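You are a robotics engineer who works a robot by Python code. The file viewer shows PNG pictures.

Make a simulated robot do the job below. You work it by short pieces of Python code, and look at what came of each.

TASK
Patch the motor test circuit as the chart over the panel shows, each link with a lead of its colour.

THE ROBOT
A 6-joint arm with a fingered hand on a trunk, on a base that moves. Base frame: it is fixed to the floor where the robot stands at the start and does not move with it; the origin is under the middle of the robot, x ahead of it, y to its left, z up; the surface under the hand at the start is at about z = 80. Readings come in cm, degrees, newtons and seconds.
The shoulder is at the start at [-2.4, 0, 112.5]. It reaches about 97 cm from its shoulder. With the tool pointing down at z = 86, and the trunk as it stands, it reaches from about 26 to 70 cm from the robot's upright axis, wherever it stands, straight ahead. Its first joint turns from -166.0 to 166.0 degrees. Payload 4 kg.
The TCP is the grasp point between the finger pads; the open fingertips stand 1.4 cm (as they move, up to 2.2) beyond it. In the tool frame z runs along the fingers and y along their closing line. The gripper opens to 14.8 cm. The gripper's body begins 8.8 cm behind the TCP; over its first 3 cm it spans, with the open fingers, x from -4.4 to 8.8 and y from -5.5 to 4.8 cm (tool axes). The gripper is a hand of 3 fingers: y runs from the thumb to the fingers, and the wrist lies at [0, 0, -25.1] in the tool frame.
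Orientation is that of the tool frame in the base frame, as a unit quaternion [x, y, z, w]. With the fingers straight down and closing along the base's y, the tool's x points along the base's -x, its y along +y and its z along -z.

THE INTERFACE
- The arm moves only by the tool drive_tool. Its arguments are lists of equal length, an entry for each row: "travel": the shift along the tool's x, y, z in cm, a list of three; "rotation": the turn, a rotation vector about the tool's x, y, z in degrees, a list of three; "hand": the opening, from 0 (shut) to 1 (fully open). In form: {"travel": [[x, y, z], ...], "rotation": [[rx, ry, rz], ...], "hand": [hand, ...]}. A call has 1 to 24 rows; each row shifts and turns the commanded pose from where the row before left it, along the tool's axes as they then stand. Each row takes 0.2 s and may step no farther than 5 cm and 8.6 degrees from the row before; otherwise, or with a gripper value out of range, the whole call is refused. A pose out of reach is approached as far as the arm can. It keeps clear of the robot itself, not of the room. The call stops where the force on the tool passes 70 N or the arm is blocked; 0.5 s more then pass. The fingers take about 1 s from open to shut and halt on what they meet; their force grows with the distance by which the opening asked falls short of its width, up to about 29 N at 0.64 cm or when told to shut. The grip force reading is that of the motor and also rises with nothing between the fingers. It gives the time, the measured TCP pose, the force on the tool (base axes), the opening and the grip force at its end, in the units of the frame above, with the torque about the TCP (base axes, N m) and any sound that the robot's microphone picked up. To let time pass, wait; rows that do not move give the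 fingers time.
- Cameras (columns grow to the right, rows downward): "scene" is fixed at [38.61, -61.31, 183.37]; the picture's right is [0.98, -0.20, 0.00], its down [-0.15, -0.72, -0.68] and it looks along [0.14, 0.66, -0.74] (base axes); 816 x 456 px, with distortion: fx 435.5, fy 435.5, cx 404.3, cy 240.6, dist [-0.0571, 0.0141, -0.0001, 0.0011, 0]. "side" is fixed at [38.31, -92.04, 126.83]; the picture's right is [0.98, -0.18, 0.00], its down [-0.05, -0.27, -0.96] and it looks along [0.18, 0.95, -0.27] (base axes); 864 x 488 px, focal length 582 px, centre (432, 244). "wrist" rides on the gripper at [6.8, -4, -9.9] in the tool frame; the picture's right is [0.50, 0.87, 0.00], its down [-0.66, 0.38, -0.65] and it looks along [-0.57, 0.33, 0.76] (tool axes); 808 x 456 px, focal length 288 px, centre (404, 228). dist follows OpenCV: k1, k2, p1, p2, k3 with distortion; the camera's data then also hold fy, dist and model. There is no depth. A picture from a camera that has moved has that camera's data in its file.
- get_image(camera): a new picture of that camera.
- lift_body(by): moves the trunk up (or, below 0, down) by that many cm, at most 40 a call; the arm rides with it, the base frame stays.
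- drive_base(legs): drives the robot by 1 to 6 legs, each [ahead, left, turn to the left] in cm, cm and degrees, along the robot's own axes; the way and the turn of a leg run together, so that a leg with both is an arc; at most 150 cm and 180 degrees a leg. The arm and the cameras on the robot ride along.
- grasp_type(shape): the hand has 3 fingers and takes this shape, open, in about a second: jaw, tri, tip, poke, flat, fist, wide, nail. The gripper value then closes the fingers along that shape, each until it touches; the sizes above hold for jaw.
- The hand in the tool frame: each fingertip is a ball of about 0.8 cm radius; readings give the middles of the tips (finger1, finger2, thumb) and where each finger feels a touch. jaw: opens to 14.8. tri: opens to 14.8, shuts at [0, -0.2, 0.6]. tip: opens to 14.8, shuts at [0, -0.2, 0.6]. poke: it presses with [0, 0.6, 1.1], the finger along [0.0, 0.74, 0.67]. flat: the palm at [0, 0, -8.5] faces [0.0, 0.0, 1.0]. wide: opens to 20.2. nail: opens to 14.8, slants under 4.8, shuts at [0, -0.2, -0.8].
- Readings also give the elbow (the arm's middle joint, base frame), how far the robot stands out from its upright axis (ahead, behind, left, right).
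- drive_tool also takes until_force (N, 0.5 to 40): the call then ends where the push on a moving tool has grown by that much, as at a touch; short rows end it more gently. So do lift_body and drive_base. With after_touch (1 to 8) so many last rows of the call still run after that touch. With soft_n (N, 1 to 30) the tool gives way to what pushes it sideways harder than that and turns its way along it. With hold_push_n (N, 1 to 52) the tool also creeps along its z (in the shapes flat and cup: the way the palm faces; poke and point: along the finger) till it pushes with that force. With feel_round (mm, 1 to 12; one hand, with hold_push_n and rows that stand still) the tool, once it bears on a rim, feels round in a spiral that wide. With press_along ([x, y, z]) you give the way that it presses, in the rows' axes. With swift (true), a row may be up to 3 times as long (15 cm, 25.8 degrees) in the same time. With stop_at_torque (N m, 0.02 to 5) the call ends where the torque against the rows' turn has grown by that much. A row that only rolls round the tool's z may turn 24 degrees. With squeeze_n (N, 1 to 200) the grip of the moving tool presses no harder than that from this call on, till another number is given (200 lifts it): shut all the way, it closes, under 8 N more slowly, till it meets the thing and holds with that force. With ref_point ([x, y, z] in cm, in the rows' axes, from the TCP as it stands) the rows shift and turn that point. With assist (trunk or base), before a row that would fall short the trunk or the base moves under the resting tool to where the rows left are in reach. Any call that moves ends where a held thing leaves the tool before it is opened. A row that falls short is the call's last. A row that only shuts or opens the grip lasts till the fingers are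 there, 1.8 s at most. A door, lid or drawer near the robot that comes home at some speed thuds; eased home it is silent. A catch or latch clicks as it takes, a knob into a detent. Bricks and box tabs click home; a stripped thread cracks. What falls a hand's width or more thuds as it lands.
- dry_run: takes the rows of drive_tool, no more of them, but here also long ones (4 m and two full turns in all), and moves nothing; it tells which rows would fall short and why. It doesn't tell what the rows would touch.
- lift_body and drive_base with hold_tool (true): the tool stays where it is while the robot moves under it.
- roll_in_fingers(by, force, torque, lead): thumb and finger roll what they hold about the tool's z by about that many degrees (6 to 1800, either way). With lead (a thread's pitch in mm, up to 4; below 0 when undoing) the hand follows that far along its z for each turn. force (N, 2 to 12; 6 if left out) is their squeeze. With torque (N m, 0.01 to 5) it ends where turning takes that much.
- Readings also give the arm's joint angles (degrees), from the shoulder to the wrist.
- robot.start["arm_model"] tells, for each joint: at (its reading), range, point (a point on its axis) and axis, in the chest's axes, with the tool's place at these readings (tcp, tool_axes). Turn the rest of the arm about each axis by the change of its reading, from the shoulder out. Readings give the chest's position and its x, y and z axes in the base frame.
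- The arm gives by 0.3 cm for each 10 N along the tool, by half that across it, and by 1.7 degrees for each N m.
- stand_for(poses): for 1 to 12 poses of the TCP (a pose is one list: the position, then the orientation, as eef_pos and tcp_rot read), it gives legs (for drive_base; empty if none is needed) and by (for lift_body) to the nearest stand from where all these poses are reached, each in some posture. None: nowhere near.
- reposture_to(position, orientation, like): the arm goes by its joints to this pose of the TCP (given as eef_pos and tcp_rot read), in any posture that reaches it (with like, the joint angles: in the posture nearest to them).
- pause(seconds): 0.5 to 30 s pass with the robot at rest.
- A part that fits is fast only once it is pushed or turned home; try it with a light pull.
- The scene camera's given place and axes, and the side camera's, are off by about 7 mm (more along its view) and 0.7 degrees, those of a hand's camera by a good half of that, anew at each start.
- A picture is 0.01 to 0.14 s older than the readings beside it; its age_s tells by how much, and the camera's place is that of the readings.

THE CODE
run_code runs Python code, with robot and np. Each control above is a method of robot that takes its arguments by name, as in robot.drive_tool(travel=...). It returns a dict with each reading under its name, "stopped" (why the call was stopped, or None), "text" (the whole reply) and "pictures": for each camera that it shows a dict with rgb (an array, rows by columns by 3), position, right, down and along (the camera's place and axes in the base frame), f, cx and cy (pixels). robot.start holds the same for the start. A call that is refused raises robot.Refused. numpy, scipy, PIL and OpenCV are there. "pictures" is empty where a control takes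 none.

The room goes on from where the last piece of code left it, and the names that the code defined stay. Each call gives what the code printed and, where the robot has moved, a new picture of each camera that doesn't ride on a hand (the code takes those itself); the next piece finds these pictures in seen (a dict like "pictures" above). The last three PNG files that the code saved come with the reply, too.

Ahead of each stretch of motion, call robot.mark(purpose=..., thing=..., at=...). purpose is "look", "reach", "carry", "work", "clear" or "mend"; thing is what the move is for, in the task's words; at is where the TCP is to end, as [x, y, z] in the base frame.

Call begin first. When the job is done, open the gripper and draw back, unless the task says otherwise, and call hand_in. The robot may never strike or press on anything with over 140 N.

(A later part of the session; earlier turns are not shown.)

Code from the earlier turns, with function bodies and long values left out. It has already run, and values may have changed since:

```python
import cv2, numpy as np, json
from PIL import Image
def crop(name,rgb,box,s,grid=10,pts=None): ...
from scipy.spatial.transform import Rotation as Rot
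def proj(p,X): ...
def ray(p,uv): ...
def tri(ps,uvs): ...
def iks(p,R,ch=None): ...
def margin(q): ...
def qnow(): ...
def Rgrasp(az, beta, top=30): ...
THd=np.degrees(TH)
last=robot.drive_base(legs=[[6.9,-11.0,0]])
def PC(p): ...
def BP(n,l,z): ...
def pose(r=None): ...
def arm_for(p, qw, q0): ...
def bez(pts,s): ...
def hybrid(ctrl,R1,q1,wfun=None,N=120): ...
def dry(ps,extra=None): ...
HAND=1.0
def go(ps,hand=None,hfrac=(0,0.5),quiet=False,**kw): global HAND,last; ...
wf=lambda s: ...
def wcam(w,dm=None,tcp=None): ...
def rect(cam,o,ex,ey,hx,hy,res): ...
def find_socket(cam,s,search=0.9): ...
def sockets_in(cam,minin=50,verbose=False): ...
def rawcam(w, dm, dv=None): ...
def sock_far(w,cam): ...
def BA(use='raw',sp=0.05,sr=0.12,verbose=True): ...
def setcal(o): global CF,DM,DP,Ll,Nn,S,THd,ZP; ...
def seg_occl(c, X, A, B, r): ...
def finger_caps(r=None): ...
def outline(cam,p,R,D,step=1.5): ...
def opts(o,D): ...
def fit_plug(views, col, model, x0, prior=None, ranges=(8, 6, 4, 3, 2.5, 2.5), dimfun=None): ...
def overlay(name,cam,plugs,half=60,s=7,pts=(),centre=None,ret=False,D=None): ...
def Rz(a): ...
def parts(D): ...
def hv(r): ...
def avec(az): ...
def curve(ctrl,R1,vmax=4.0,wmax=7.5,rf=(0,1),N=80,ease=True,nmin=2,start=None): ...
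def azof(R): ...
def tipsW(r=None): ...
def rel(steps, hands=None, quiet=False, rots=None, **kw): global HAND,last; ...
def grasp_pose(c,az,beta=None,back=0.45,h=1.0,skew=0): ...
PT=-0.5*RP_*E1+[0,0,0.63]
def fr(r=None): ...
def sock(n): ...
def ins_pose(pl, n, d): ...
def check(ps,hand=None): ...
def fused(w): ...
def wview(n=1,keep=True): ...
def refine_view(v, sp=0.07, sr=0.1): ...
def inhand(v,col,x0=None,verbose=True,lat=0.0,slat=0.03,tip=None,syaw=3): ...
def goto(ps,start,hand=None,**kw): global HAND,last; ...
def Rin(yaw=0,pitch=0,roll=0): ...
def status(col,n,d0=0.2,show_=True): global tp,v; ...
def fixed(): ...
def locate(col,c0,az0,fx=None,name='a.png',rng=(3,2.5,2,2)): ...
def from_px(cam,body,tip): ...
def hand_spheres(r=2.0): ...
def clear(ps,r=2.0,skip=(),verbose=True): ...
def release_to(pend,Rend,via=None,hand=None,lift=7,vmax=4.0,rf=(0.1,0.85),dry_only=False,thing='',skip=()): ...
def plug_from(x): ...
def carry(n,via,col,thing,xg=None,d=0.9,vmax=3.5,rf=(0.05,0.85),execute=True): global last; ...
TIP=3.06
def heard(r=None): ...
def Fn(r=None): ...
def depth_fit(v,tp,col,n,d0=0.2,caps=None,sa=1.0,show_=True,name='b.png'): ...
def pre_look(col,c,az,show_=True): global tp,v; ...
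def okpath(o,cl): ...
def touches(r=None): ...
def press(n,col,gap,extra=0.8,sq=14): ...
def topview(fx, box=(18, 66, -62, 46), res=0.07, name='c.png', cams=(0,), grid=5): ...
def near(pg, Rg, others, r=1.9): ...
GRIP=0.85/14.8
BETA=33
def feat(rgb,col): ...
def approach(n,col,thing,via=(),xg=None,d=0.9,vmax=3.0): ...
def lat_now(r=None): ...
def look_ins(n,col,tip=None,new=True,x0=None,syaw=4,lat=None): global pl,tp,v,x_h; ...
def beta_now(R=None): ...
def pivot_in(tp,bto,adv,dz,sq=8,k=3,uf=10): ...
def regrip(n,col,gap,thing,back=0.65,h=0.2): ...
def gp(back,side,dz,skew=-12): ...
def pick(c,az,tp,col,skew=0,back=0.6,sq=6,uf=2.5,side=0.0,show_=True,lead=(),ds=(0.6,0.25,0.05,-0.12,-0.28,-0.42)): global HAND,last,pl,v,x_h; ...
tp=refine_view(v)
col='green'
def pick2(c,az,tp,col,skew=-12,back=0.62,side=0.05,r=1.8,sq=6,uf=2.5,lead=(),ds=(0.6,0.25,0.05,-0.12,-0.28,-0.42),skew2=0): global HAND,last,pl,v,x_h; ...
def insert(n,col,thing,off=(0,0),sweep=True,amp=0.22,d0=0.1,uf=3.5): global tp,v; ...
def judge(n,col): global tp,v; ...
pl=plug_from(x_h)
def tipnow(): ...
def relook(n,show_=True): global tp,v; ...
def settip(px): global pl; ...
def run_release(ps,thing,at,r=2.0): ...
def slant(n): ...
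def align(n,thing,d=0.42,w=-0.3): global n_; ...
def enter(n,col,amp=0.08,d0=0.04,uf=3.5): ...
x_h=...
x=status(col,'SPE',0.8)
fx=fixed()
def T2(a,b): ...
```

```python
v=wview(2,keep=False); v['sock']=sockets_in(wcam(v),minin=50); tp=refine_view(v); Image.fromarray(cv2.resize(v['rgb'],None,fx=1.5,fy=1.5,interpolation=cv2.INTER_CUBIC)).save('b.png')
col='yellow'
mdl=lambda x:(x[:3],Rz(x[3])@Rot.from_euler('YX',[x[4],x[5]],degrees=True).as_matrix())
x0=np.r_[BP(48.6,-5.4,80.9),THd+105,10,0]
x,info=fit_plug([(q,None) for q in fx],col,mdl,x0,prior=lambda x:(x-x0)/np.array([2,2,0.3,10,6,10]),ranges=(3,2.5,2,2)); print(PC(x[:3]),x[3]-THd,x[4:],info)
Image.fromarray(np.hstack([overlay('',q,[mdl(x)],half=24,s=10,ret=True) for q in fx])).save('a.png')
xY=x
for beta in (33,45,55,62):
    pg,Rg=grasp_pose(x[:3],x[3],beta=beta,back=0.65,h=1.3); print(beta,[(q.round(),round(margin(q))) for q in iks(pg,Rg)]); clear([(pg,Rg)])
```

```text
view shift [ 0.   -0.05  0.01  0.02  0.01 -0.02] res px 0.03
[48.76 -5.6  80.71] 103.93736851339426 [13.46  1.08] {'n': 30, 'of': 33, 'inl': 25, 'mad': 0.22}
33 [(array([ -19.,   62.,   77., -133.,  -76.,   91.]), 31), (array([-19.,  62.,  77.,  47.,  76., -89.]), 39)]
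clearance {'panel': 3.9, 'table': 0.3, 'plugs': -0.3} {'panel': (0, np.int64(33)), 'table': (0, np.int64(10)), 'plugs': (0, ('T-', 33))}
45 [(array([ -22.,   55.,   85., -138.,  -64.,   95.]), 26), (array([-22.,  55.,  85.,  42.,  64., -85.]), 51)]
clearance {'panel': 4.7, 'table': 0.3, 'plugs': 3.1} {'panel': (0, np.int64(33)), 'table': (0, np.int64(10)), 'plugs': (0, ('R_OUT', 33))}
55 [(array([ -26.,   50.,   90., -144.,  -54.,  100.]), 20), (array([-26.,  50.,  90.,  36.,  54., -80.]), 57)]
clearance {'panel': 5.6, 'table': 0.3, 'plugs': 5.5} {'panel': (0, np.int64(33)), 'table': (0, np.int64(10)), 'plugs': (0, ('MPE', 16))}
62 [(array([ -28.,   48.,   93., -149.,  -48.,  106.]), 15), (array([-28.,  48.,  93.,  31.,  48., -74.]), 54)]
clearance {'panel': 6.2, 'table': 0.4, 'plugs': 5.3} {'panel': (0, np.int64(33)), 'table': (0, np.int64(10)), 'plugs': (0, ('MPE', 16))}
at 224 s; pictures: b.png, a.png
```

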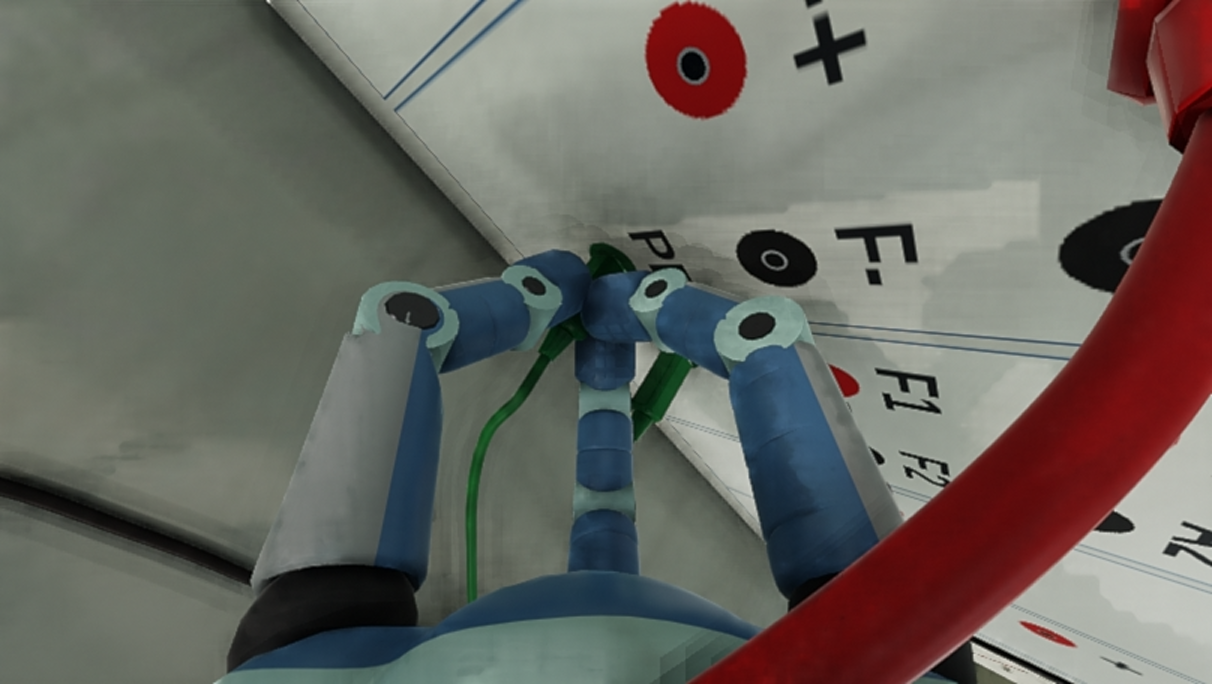

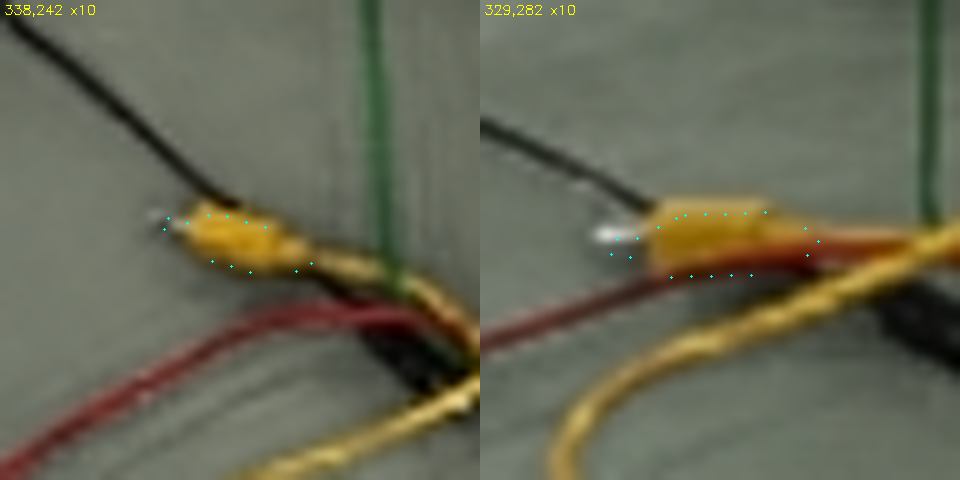

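```python
crop('a.png',fx[1]['rgb'],(280,170,420,310),7); crop('b.png',fx[0]['rgb'],(300,155,420,265),8)
cam=wcam(v,tcp=tp); print('camera',PC(cam['position']))
for px,w in (((1190/1.5,200/1.5),70/1.5),((1040/1.5,440/1.5),75/1.5),((800/1.5,660/1.5),110/1.5)):
    r_=np.ravel(ray(cam,px)); print(PC(r_).round(2), [PC(cam['position']+r_*d).round(1) for d in (2,3,4,5)])
```

```text
camera [57.2   5.56 97.84]
[ 0.76 -0.64  0.08] [array([58.7,  4.3, 98. ]), array([59.5,  3.6, 98.1]), array([60.2,  3. , 98.1]), array([61. ,  2.3, 98.2])]
[ 0.48 -0.87 -0.02] [array([58.2,  3.8, 97.8]), array([58.6,  2.9, 97.8]), array([59.1,  2.1, 97.7]), array([59.6,  1.2, 97.7])]
[ 0.01 -0.96 -0.26] [array([57.2,  3.6, 97.3]), array([57.2,  2.7, 97. ]), array([57.2,  1.7, 96.8]), array([57.2,  0.7, 96.5])]
at 224 s; pictures: a.png, b.png
```

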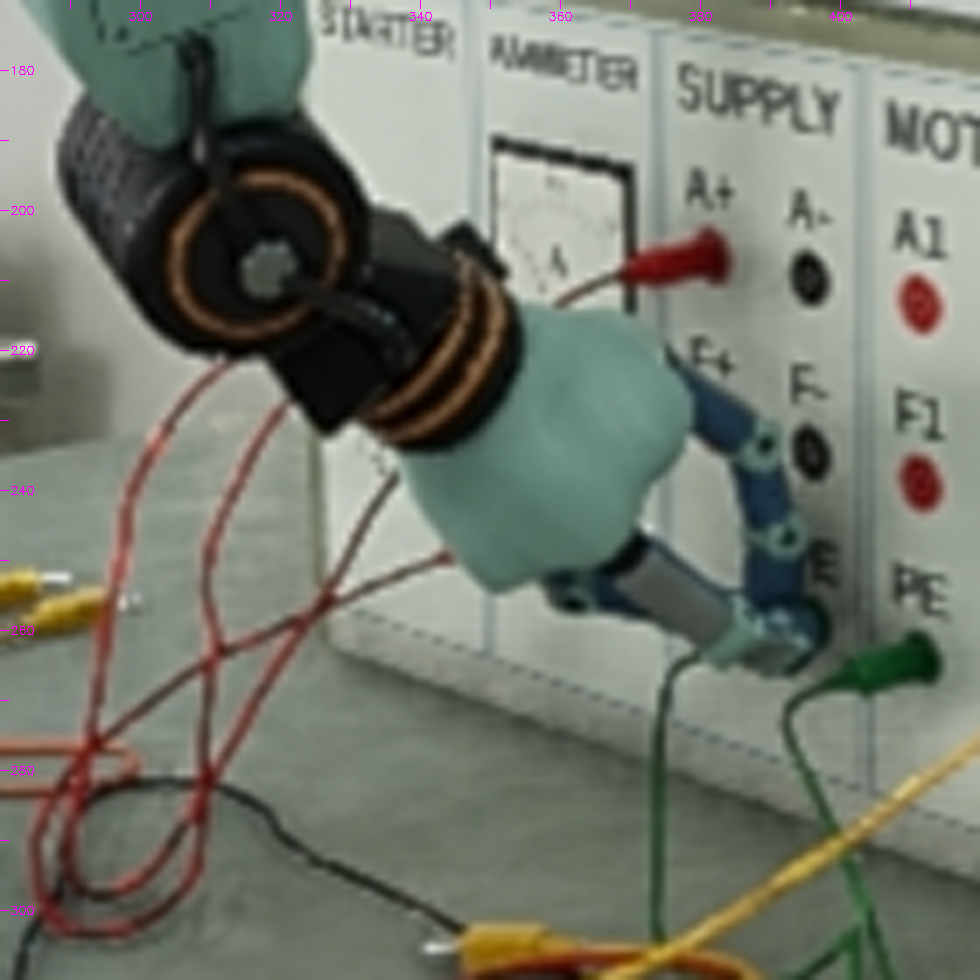

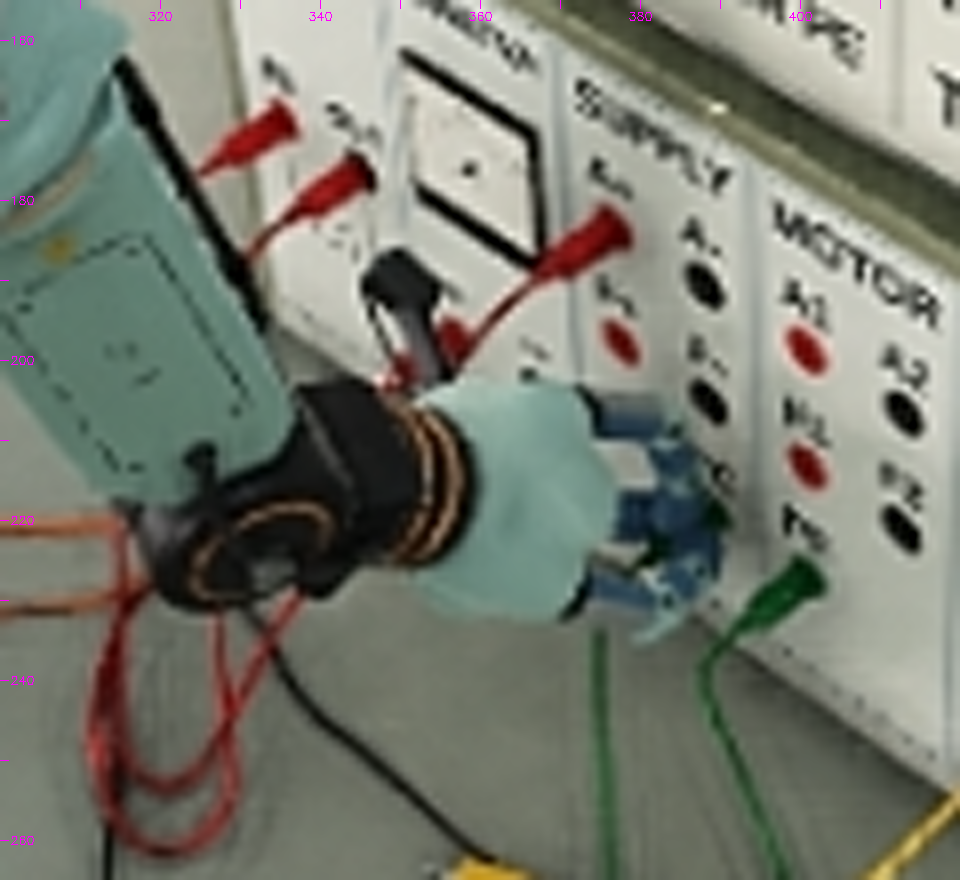

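```python
thing='yellow lead, MOTOR F1 plug'
c,az=np.r_[xY[:2],80.85],xY[3]
pg,Rg=grasp_pose(c,az,beta=55,back=0.65,h=1.3); pre=pg+[0,0,2.0]-0.2*avec(az)
ps,o,cl=release_to(pre,Rg,via=[BP(49,-5,95),pre+[0,0,6]],lift=6,rf=(0.12,0.85),vmax=3.5)
for i,(a,b) in enumerate(ps): print(i,PC(a).round(1),o[i,:6].round())
def cen_z(pt): s=np.sin(np.radians(abs(pt))); return max(ZP+1.3*s,80.22+2.9*s*(pt>0))
def pre_look2(col,c,az,pt,show_=True,new=True,zfree=0.05,usefx=False):
    global v,tp
    if new: v=wview(2); v['sock']=sockets_in(wcam(v)); tp=refine_view(v)
    cam=wcam(v,tcp=tp); x0=np.r_[c[:2],cen_z(pt),az,pt,0]
    views=[(cam,finger_caps())]+([(q,None) for q in fixed()] if usefx else [])
    x,info=fit_plug(views,col,mdl,x0,prior=lambda x:np.repeat([(x[2]-cen_z(x[4]))/zfree,(x[4]-pt)/6,x[5]/8],4)*0.25,ranges=(10,7,5,4,3,2.5))
    print('wrist fit',PC(x[:3]),'rel az,pitch,roll',round(x[3]-THd,1),x[4:],info,'moved by',PC(x[:3]-x0[:3]))
    if show_: overlay('b.png',cam,[mdl(x)],half=110,s=4,centre=(395,205))
    return x
if okpath(o,cl):
    run_release(ps,thing,pg,r=1.95); xY=pre_look2(col,c,az,10)
```

```text
rows 20 end [ -25.   48.   90. -144.  -56.  101.] max err 0.01 min margin 19.0 min|j6| 27.0 max step 17.0
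clearance {'panel': 3.7, 'table': 2.3, 'plugs': 2.4} {'panel': (0, np.int64(0)), 'table': (16, np.int64(10)), 'plugs': (0, ('SPE', 20))}
0 [62.3 -1.6 88.2] [-47.  43. 110.  29. -33.  41.]
1 [61.7 -1.6 88.7] [-48.  42. 111.  30. -33.  41.]
2 [60.2 -1.6 89.8] [-48.  40. 115.  30. -34.  41.]
3 [58.3 -1.9 90.9] [-47.  36. 119.  22. -34.  44.]
4 [57.2 -2.1 91.5] [-44.  34. 122.   9. -31.  48.]
5 [56.1 -2.4 91.9] [-41.  32. 123.  -5. -30.  53.]
6 [55.1 -2.7 92.2] [-38.  31. 124. -20. -28.  59.]
7 [54.2 -3.1 92.4] [-35.  30. 124. -36. -27.  67.]
8 [53.3 -3.4 92.5] [-32.  29. 123. -53. -27.  75.]
9 [52.5 -3.8 92.5] [-30.  29. 122. -69. -28.  84.]
10 [51.7 -4.2 92.3] [-28.  30. 119. -84. -31.  90.]
11 [51.1 -4.5 92. ] [-26.  30. 117. -97. -33.  96.]
12 [50.5 -4.8 91.7] [ -25.   32.  113. -107.  -37.  100.]
13 [50.1 -5.1 91.1] [ -25.   33.  110. -117.  -40.  102.]
14 [49.7 -5.4 90.5] [ -24.   35.  106. -124.  -44.  104.]
15 [49.4 -5.6 89.8] [ -24.   38.  102. -131.  -48.  104.]
16 [49.2 -5.8 89. ] [ -25.   40.   98. -137.  -52.  104.]
17 [49.1 -5.9 88.1] [ -25.   43.   93. -143.  -56.  104.]
18 [48.9 -6.1 85.8] [ -26.   46.   91. -145.  -57.  102.]
19 [48.9 -6.2 84.3] [ -25.   48.   90. -144.  -56.  101.]
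stopped: None | t=229.0 eef_pos=[43.65, 22.59, 84.2] contact_force=[1.1, 0.2, -0.2] torque=[-0.02, 0.03, -0.01] finger_gap=2.43 grip_force=0.1 fingertips=[[1.7, 0.97, 0.57], [-1.74, 0.97, 0.6], [-0.02, -2.01, 0.54]] joint angles=[-25.5, 48.2, 0.0, 90.0, -144.6, -55.9, 101.7]
    ["joints allow a turn about the tool's z of: [70.0, -270.0]"]
view shift [ 0.06 -0.01  0.04  0.05  0.02 -0.04] res px 0.15
wrist fit [48.71 -5.38 80.88] rel az,pitch,roll 108.0 [11.51  2.52] {'n': 63, 'of': 65, 'inl': 62, 'mad': 0.12} moved by [-0.05  0.21  0.05]
at 229 s; pictures: scene, side, b.png
```

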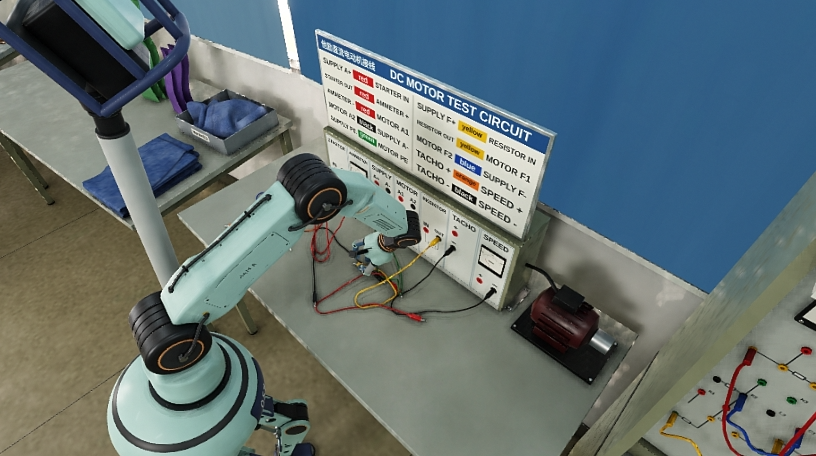

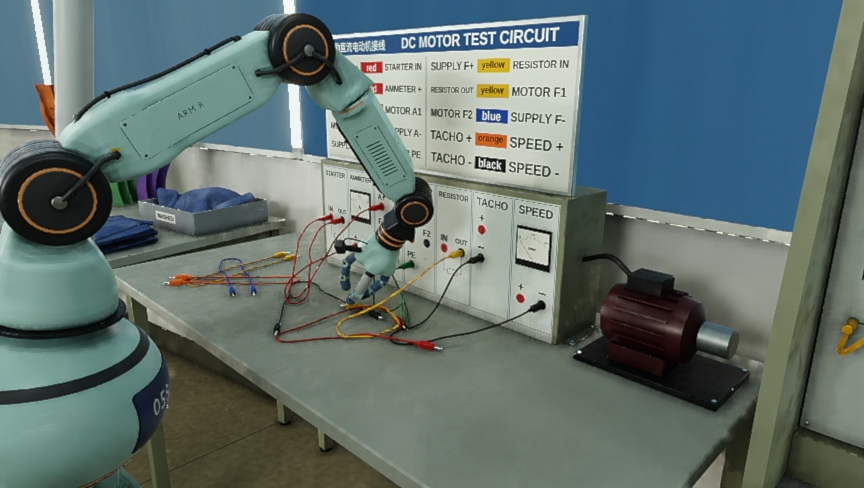

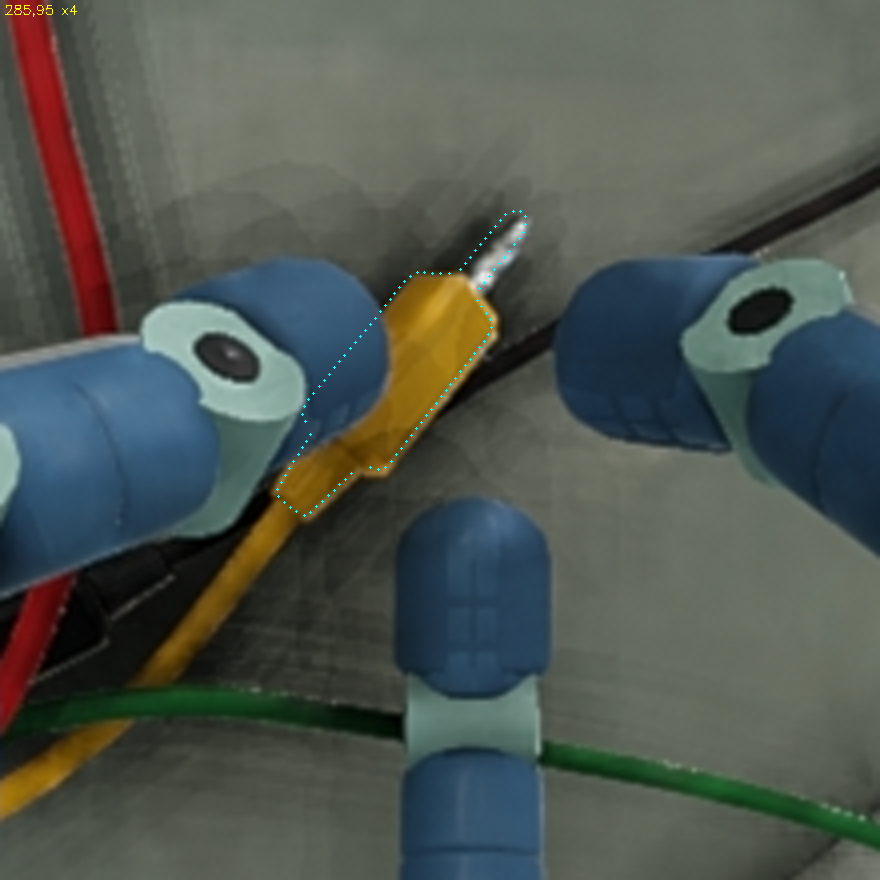

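```python
def pick3(x,col,beta,back=0.62,up=0.27,skew=0,side=0.0,sq=5.5,uf=2.5,ds=(0.9,0.4,0.1,0.0),lead=(),r=None):
    global v,x_h,pl
    c_,R_=mdl(x); a=R_[:,0]; pw=c_-back*a+[0,0,up]+side*avec(x[3]+90); Rg=Rgrasp(x[3]+skew,beta); pg=pw-Rg@PT
    ps=list(lead)+[(pg+[0,0,d],Rg) for d in ds]+[(pg,Rg)]*3; h0=HAND if r is None else hv(r)
    goto(ps,tp,hand=[h0]*(len(ps)-3)+[GRIP]*3,until_force=uf,squeeze_n=sq)
    print('TCP over plan',round(pose()[0][2]-pg[2],2),'tips z',tipsW()[:,2],'r',fr()[0],last.get('touch'))
    if last['stopped']: return False
    G=Rgrasp(0,BETA).T; Rl=G.T@Rg.T@R_; e=Rot.from_matrix(Rl).as_euler('ZYX',degrees=True); x0=np.r_[G.T@(Rg.T@(c_-pg)-PT),e[:2],0]
    v=wview(1,keep=False); x_h,pl,cam=inhand(v,col,x0,lat=lat_now()); print('expected',x0)
    overlay('a.png',cam,[pl],half=60,s=4,centre=(395,195))
    t=touches(); return t[1] and t[2] and fr()[0][1:].sum()>2.45
ok=pick3(xY,col,55,back=0.62,up=0.25,side=-0.05); print(ok)
```

```text
stopped: None | t=231.4 eef_pos=[43.42, 23.09, 82.06] contact_force=[0.6, 0.1, 0.5] torque=[-0.02, -0.02, -0.04] finger_gap=1.36 grip_force=5.6 fingertips=[[0.6, 0.39, 0.34], [-1.04, 0.85, 0.56], [-0.02, -1.27, 0.43]] joint angles=[-26.3, 51.4, 0.0, 87.4, -145.9, -56.1, 99.2]
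    ['mean force: [0.28, 0.15, 0.49]', 'touch: [[0.19, 0.59, 1.28], [-0.84, 0.24, 0.53], [-0.25, -0.84, 0.53]]', "joints allow a turn about the tool's z of: [70.0, -270.0]"]
TCP over plan -0.15 tips z [82.19 81.33 81.33] r [0.72 1.34 1.27] [[0.19, 0.59, 1.28], [-0.84, 0.24, 0.53], [-0.25, -0.84, 0.53]]
in hand [  0.82  -0.02  -0.23   7.67 -11.58   0.3 ] {'n': 25, 'of': 31, 'inl': 25, 'mad': 0.11}
expected [  0.7    0.05  -0.12   0.   -10.49   0.  ]
True
at 231 s; pictures: scene, side, a.png
```

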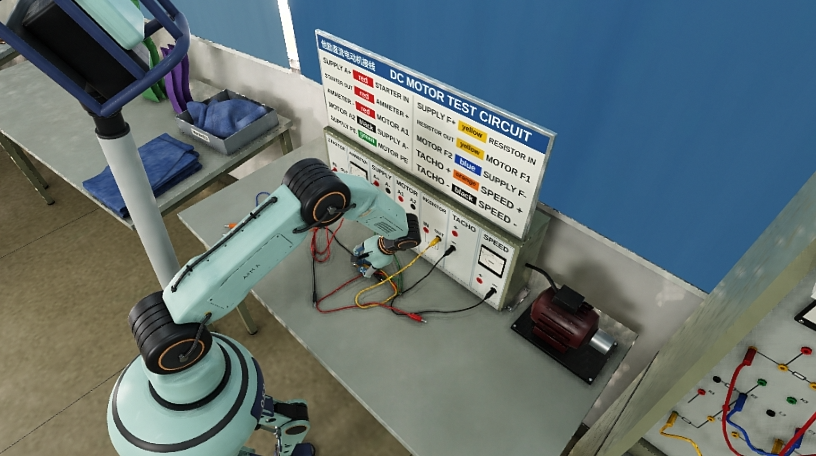

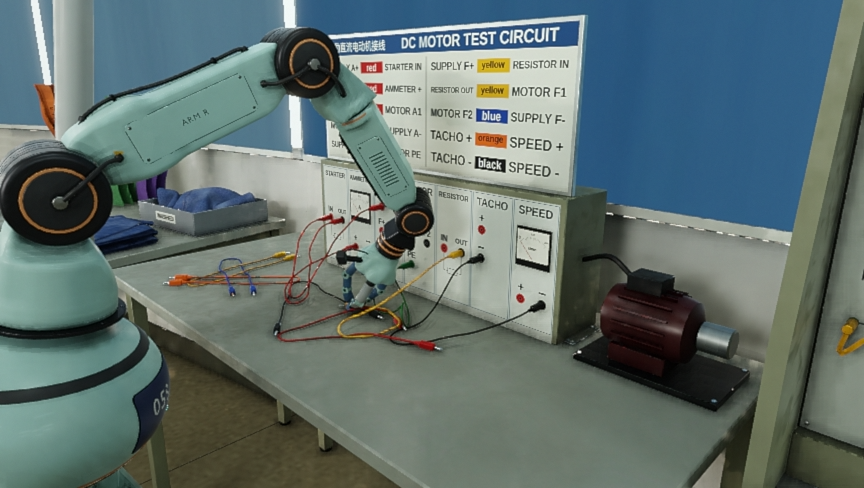

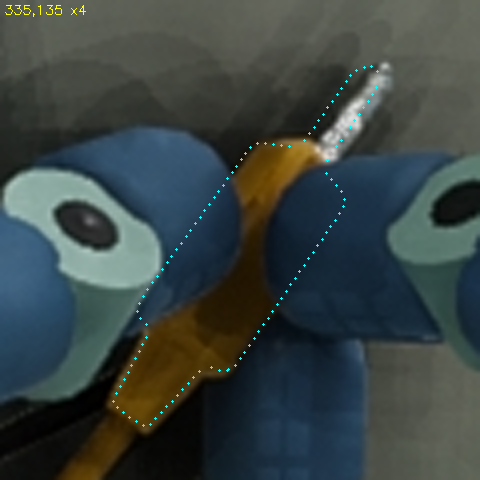

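```python
p,R=pose()
if approach('F1',col,thing,via=[p+BP(-2,5,2),BP(42,2,86),BP(48,-5,95)],xg=[0.78,0,-0.15,2,-14,0],vmax=2.5): look_ins('F1',col)
fx=fixed(); topview(fx,box=(24,64,-38,12),res=0.05,cams=(0,))
```

```text
rows 18 end [-42.  31. 113.  37. -16.  27.] max err 0.02 min margin 18.0 min|j6| 16.0 max step 18.0
clearance {'panel': 2.3, 'table': 0.6, 'plugs': 4.7} {'panel': (17, np.int64(0)), 'table': (0, np.int64(20)), 'plugs': (17, ('MPE', 20))}
stopped: None | t=235.5 eef_pos=[53.26, 28.35, 93.89] contact_force=[-0.2, -0.3, 0.0] torque=[0.02, 0.04, 0.0] finger_gap=1.23 grip_force=5.4 fingertips=[[0.6, 0.39, 0.34], [-0.99, 0.79, 0.52], [-0.02, -1.27, 0.43]] joint angles=[-41.5, 30.8, 0.0, 113.7, 35.9, -16.7, 28.2]
    ['touch: [[0.26, 0.59, 1.09], [-0.76, 0.34, 0.49], [-0.19, -0.8, 0.68]]', "joints allow a turn about the tool's z of: [140.0, -200.0]"]
(array([0.72, 1.27, 1.27]), array([0.34, 0.52, 0.43]))
['F-', 'SPE', 'A1', 'A2', 'F1', 'MPE']
view shift [-0.01  0.04  0.13  0.01 -0.01  0.  ] res px 0.12
lat -0.02 in hand [  0.81   0.11   0.04   8.38 -15.33  -1.86] axis height at pinch -0.17 {'n': 30, 'of': 34, 'inl': 30, 'mad': 0.11}
tip - socket (n,l,z) [-0.89  0.3   0.41] axis [0.99 0.11 0.03] tip px [433.66 149.18]
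at 236 s; pictures: scene, side, b.png, c.png
```

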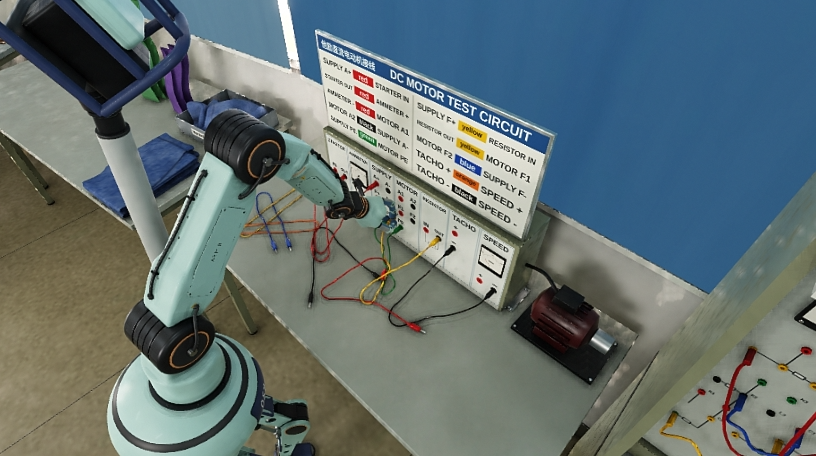

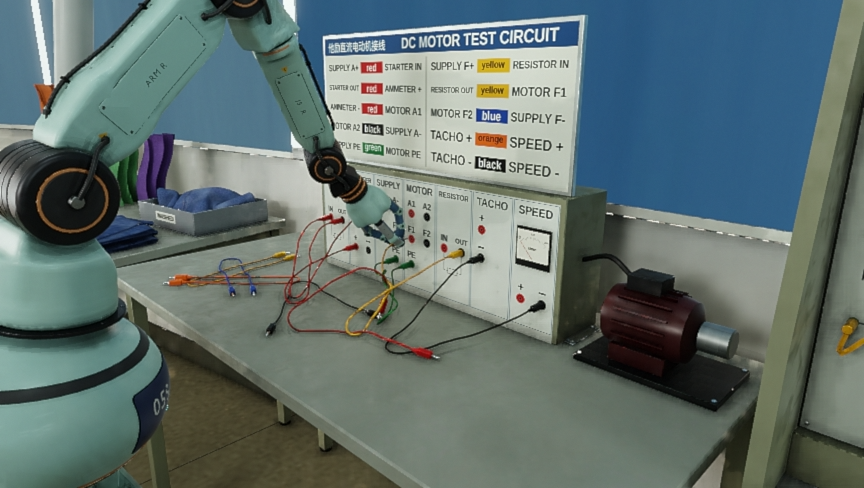

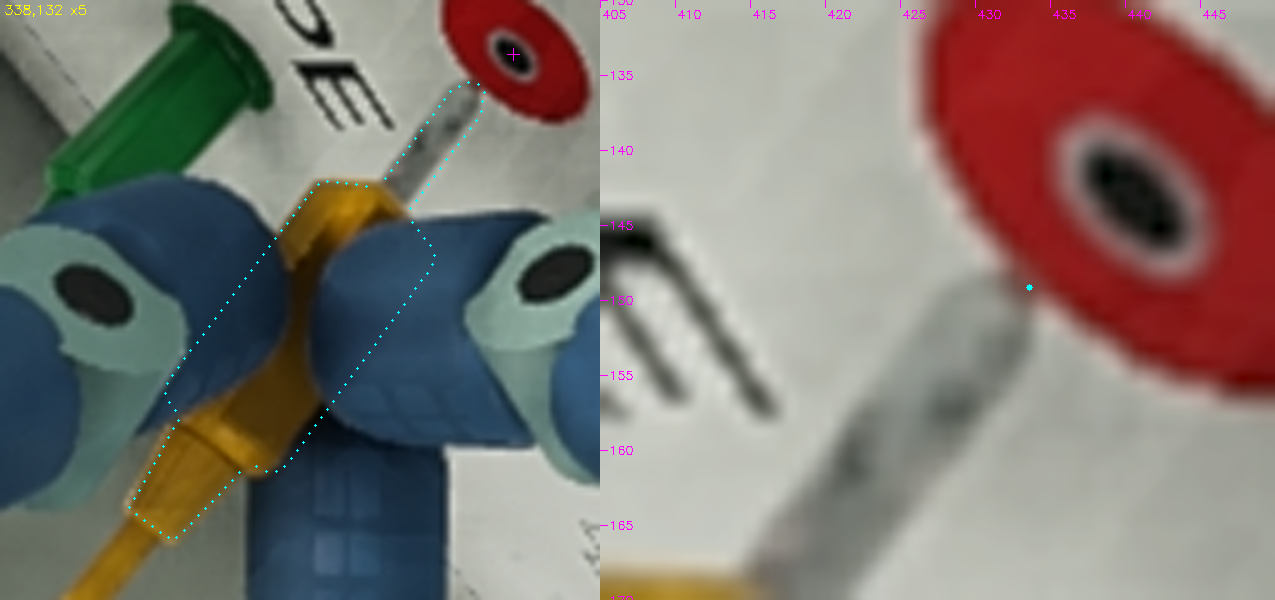

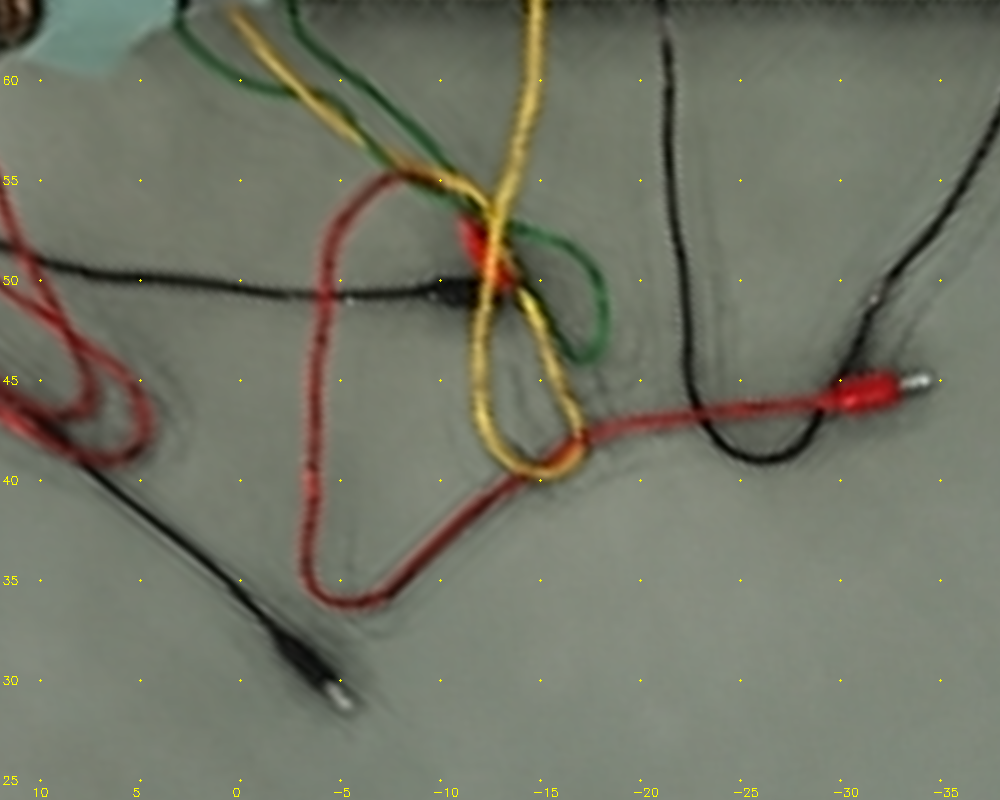

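```python
def yaw_scan(col,tip,yaws,lat=None):
    cam=wcam(v,tcp=(np.zeros(3),np.eye(3))); caps=finger_caps(dict(eef_pos=[0,0,0],tcp_rot=[0,0,0,1],fingertips=last['fingertips'])); lat=lat_now() if lat is None else lat; G=Rgrasp(0,BETA).T
    for yw in yaws:
        def pr(x):
            p,R=plug_from(x)
            return np.r_[np.repeat([(x[3]-yw)/0.1,(x[1]-x[0]*np.radians(x[3])-lat)/0.025,x[5]/6],4)*0.25,np.repeat((proj(cam,p+R[:,0]*(TIP+0.03))[0]-tip)*0.5,12)]
        x0=x_h.copy(); dy=yw-x0[3]; x0[3]=yw; x0[4]-=dy*1.1; x0[1]=lat+x0[0]*np.radians(yw)
        x,info=fit_plug([(cam,caps)],col,plug_from,x0,prior=pr,ranges=(4,3,2.5,2.5)); p,R=plug_from(x)
        print(yw,x,info,'tip in hand',G.T@(p+TIP*R[:,0]-PT),'tip px err',proj(cam,p+R[:,0]*(TIP+0.03))[0]-tip)
look_ins('F1',col,tip=(432.9,148.8),new=False,x0=x_h)
yaw_scan(col,(432.9,148.8),(0,3,6,9,12))
```

```text
lat -0.02 in hand [  0.81   0.11   0.03   8.71 -15.04  -8.41] axis height at pinch -0.18 {'n': 31, 'of': 36, 'inl': 31, 'mad': 0.11}
tip - socket (n,l,z) [-0.89  0.33  0.37] axis [0.99 0.11 0.03] tip px [433.   148.86]
0 [ 1.61 -0.01 -0.1   0.02 -1.64  2.81] {'n': 12, 'of': 39, 'inl': 8, 'mad': 0.21} tip in hand [ 4.67 -0.01 -0.01] tip px err [-0.08  0.01]
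3 [ 0.62  0.31  0.35  3.04 -8.73 -0.18] {'n': 42, 'of': 46, 'inl': 33, 'mad': 0.1} tip in hand [3.64 0.47 0.81] tip px err [-0.03  2.69]
6 [  0.73   0.2    0.17   6.04 -12.03  -3.91] {'n': 33, 'of': 38, 'inl': 31, 'mad': 0.12} tip in hand [3.71 0.51 0.81] tip px err [0.08 1.1 ]
9 [  0.81   0.11   0.02   9.   -15.37  -9.21] {'n': 31, 'of': 36, 'inl': 31, 'mad': 0.1} tip in hand [3.72 0.57 0.83] tip px err [ 0.08 -0.03]
12 [  0.77   0.11  -0.    11.96 -18.69 -16.79] {'n': 30, 'of': 35, 'inl': 30, 'mad': 0.13} tip in hand [3.6  0.71 0.98] tip px err [ 0.1  -1.34]
at 236 s; pictures: b.png
```

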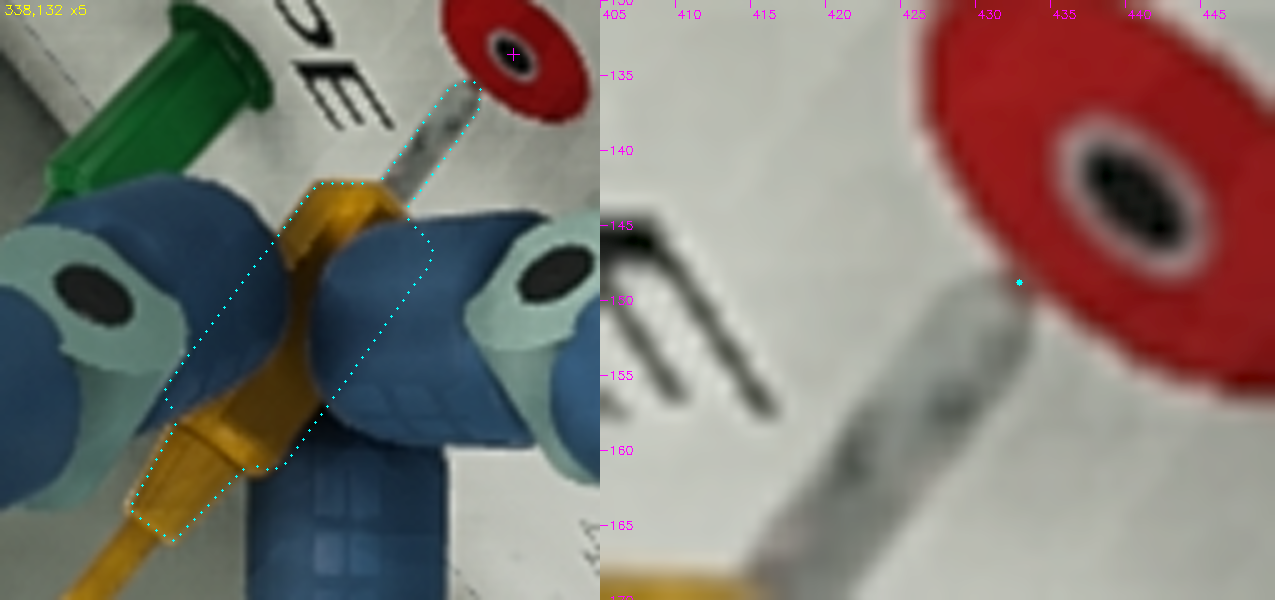

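```python
pp=[ins_pose(pl,'F1',d) for d in (0.4,-0.6)]; o=check(pp); cl=clear(pp,r=1.2)
if o[:,6].max()<0.1 and cl['plugs']>0: align('F1',thing)
```

```text
rows 2 end [-44.  33. 109.  63. -18.   7.] max err 0.0 min margin 36.0 min|j6| 18.0 max step 25.0
clearance {'panel': 1.0, 'table': 12.1, 'plugs': 3.9} {'panel': (1, np.int64(0)), 'table': (1, np.int64(20)), 'plugs': (1, ('A+', 35))}
stopped: None | t=236.8 eef_pos=[53.46, 28.79, 94.09] contact_force=[0.1, -0.3, -0.5] torque=[0.02, 0.01, 0.01] finger_gap=1.2 grip_force=5.9 fingertips=[[0.63, 0.24, 0.36], [-0.99, 0.79, 0.52], [-0.02, -1.27, 0.43]] joint angles=[-44.5, 32.0, 0.0, 110.5, 63.1, -19.4, 7.7]
    ['touch: [[0.23, 0.62, 1.16], [-0.83, 0.33, 0.56], [-0.23, -0.79, 0.62]]', "joints allow a turn about the tool's z of: [160.0, -180.0]"]
view shift [-0.07  0.04 -0.04 -0.    0.06  0.06] res px 0.12
tip by the old estimate [-0.44  0.14  0.25] px [433.   148.86] hole px [435.48 144.64] target seen True
at 237 s; pictures: scene, side, b.png
```

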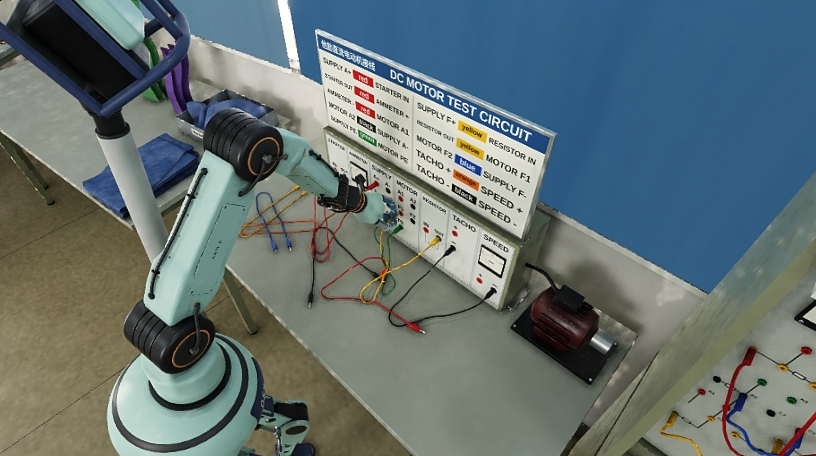

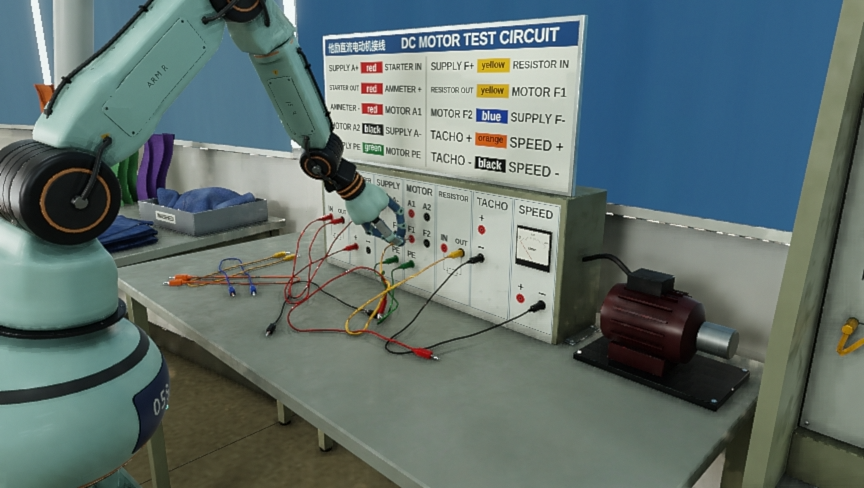

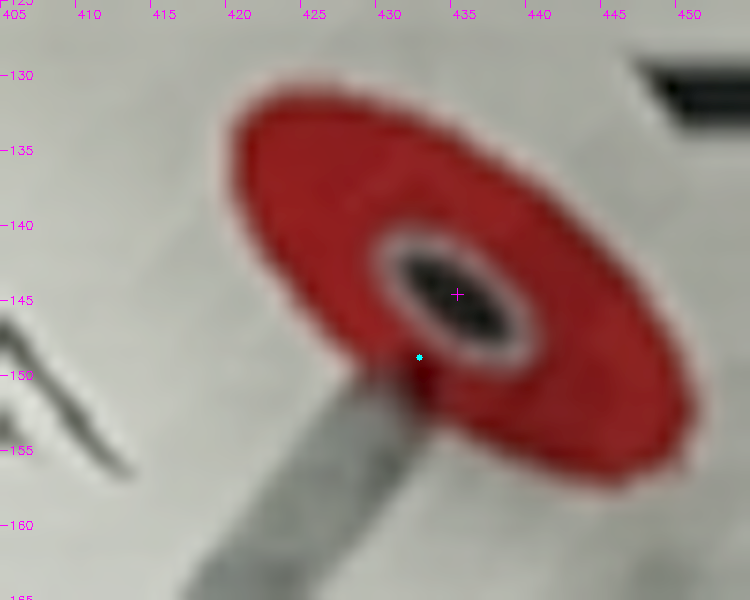

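```python
ok,x=enter('F1',col,amp=0.06,d0=0.03)
```

```text
stopped: None | t=242.2 eef_pos=[54.38, 29.17, 93.68] contact_force=[-1.3, -1.7, 0.4] torque=[-0.01, 0.06, -0.01] finger_gap=1.24 grip_force=5.8 fingertips=[[0.6, 0.2, 0.22], [-1.14, 0.82, 0.49], [-0.02, -1.27, 0.43]] joint angles=[-44.1, 33.1, 0.0, 108.6, 64.6, -18.8, 5.6]
    ['touch: [-, [-0.94, 0.35, 0.46], [-0.22, -0.85, 0.58]]', "joints allow a turn about the tool's z of: [170.0, -180.0]"]
view shift [-0.04  0.08  0.11 -0.02  0.04 -0.  ] res px 0.15
tip by the old estimate [0.48 0.02 0.05]
gap, yaw, pitch, roll, dl, dz [ 1.29 -0.54 -0.91 -9.3   0.02  0.01] {'n': 41, 'of': 45, 'inl': 41, 'mad': 0.21}
by the hole: centre [ 0.73  0.11 -0.09] axis at pinch (left,up) [ 0.01 -0.3 ] yaw,pitch [  8.  -15.9] lat reading -0.06
entered [-2.03 -0.66  0.4 ]
at 242 s; pictures: scene, side, b.png
```

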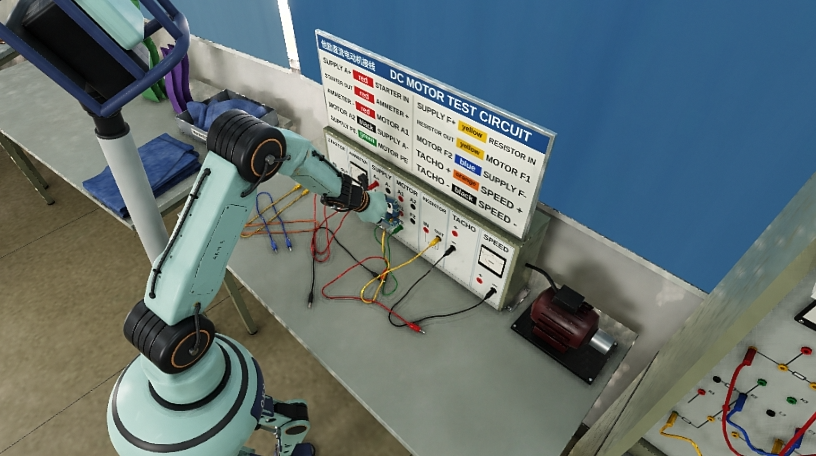

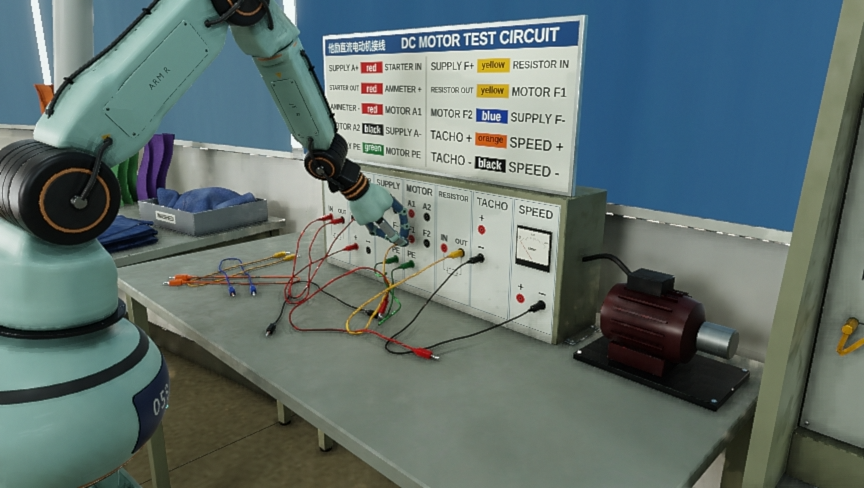

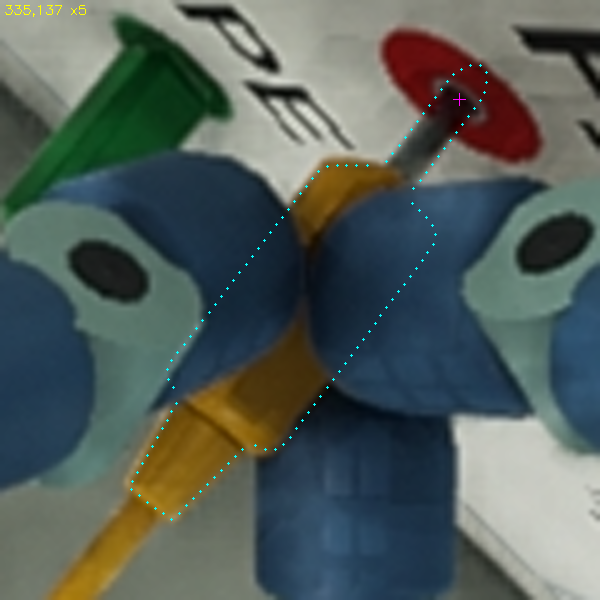

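```python
pivot_in(tp,39,0.5,-0.02,sq=8)
x=status(col,'F1',0.85)
if abs(x[1])<5 and abs(x[2])<6 and 0.4<x[0]<1.15 and DF_INFO['inl']>=18: press('F1',col,x[0])
```

```text
stopped: None | t=243.7 eef_pos=[54.53, 29.36, 93.81] contact_force=[-4.3, -3.2, -0.3] torque=[-0.04, 0.04, 0.02] finger_gap=1.23 grip_force=8.0 fingertips=[[0.33, 0.2, 0.1], [-0.95, 0.78, 0.43], [-0.02, -1.27, 0.43]] joint angles=[-44.2, 34.5, 0.0, 113.5, 37.4, -29.0, 33.7]
    ['touch: [[-0.23, 0.24, 0.67], [-0.77, 0.28, 0.37], [-0.25, -0.87, 0.52]]', "joints allow a turn about the tool's z of: [140.0, -200.0]"]
beta 39.3
view shift [-0.04 -0.02 -0.11  0.02  0.01 -0.  ] res px 0.15
TCP-socket [-3.04  0.06  1.16] F(n,l,z) [-5.36 -0.2  -0.3 ] r [0.39 1.23 1.27]
gap, yaw, pitch, roll, dl, dz [ 1.02 -1.61 -0.93  1.07  0.01  0.01] {'n': 30, 'of': 39, 'inl': 30, 'mad': 0.12}
stopped: None | t=245.3 eef_pos=[55.4, 30.11, 93.93] contact_force=[-12.6, -8.6, 3.0] torque=[-0.06, 0.04, 0.01] finger_gap=1.34 grip_force=13.7 fingertips=[[0.11, 0.14, -0.11], [-0.95, 0.78, 0.43], [-0.05, -1.18, 0.37]] joint angles=[-44.0, 35.4, 0.0, 110.8, 39.4, -27.4, 31.3]
    ['touch: [[-0.37, -0.11, 0.52], [-0.81, 0.25, 0.43], [-0.2, -0.67, 0.57]]', "joints allow a turn about the tool's z of: [140.0, -200.0]", 'heard: snap']
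push [-15.26   0.06   3.  ] snap True
pull [6.71 1.61 3.15] [] None
view shift [-0.05 -0.03 -0.03  0.09  0.01  0.01] res px 0.15
TCP-socket [-1.85  0.1   1.34] F(n,l,z) [6.88 1.7  3.1 ] r [0.19 1.06 1.07]
gap, yaw, pitch, roll, dl, dz [ 0.21  0.38  0.36 -4.01 -0.01  0.01] {'n': 23, 'of': 30, 'inl': 23, 'mad': 0.17}
HOLDS
at 246 s; pictures: scene, side, b.png
```

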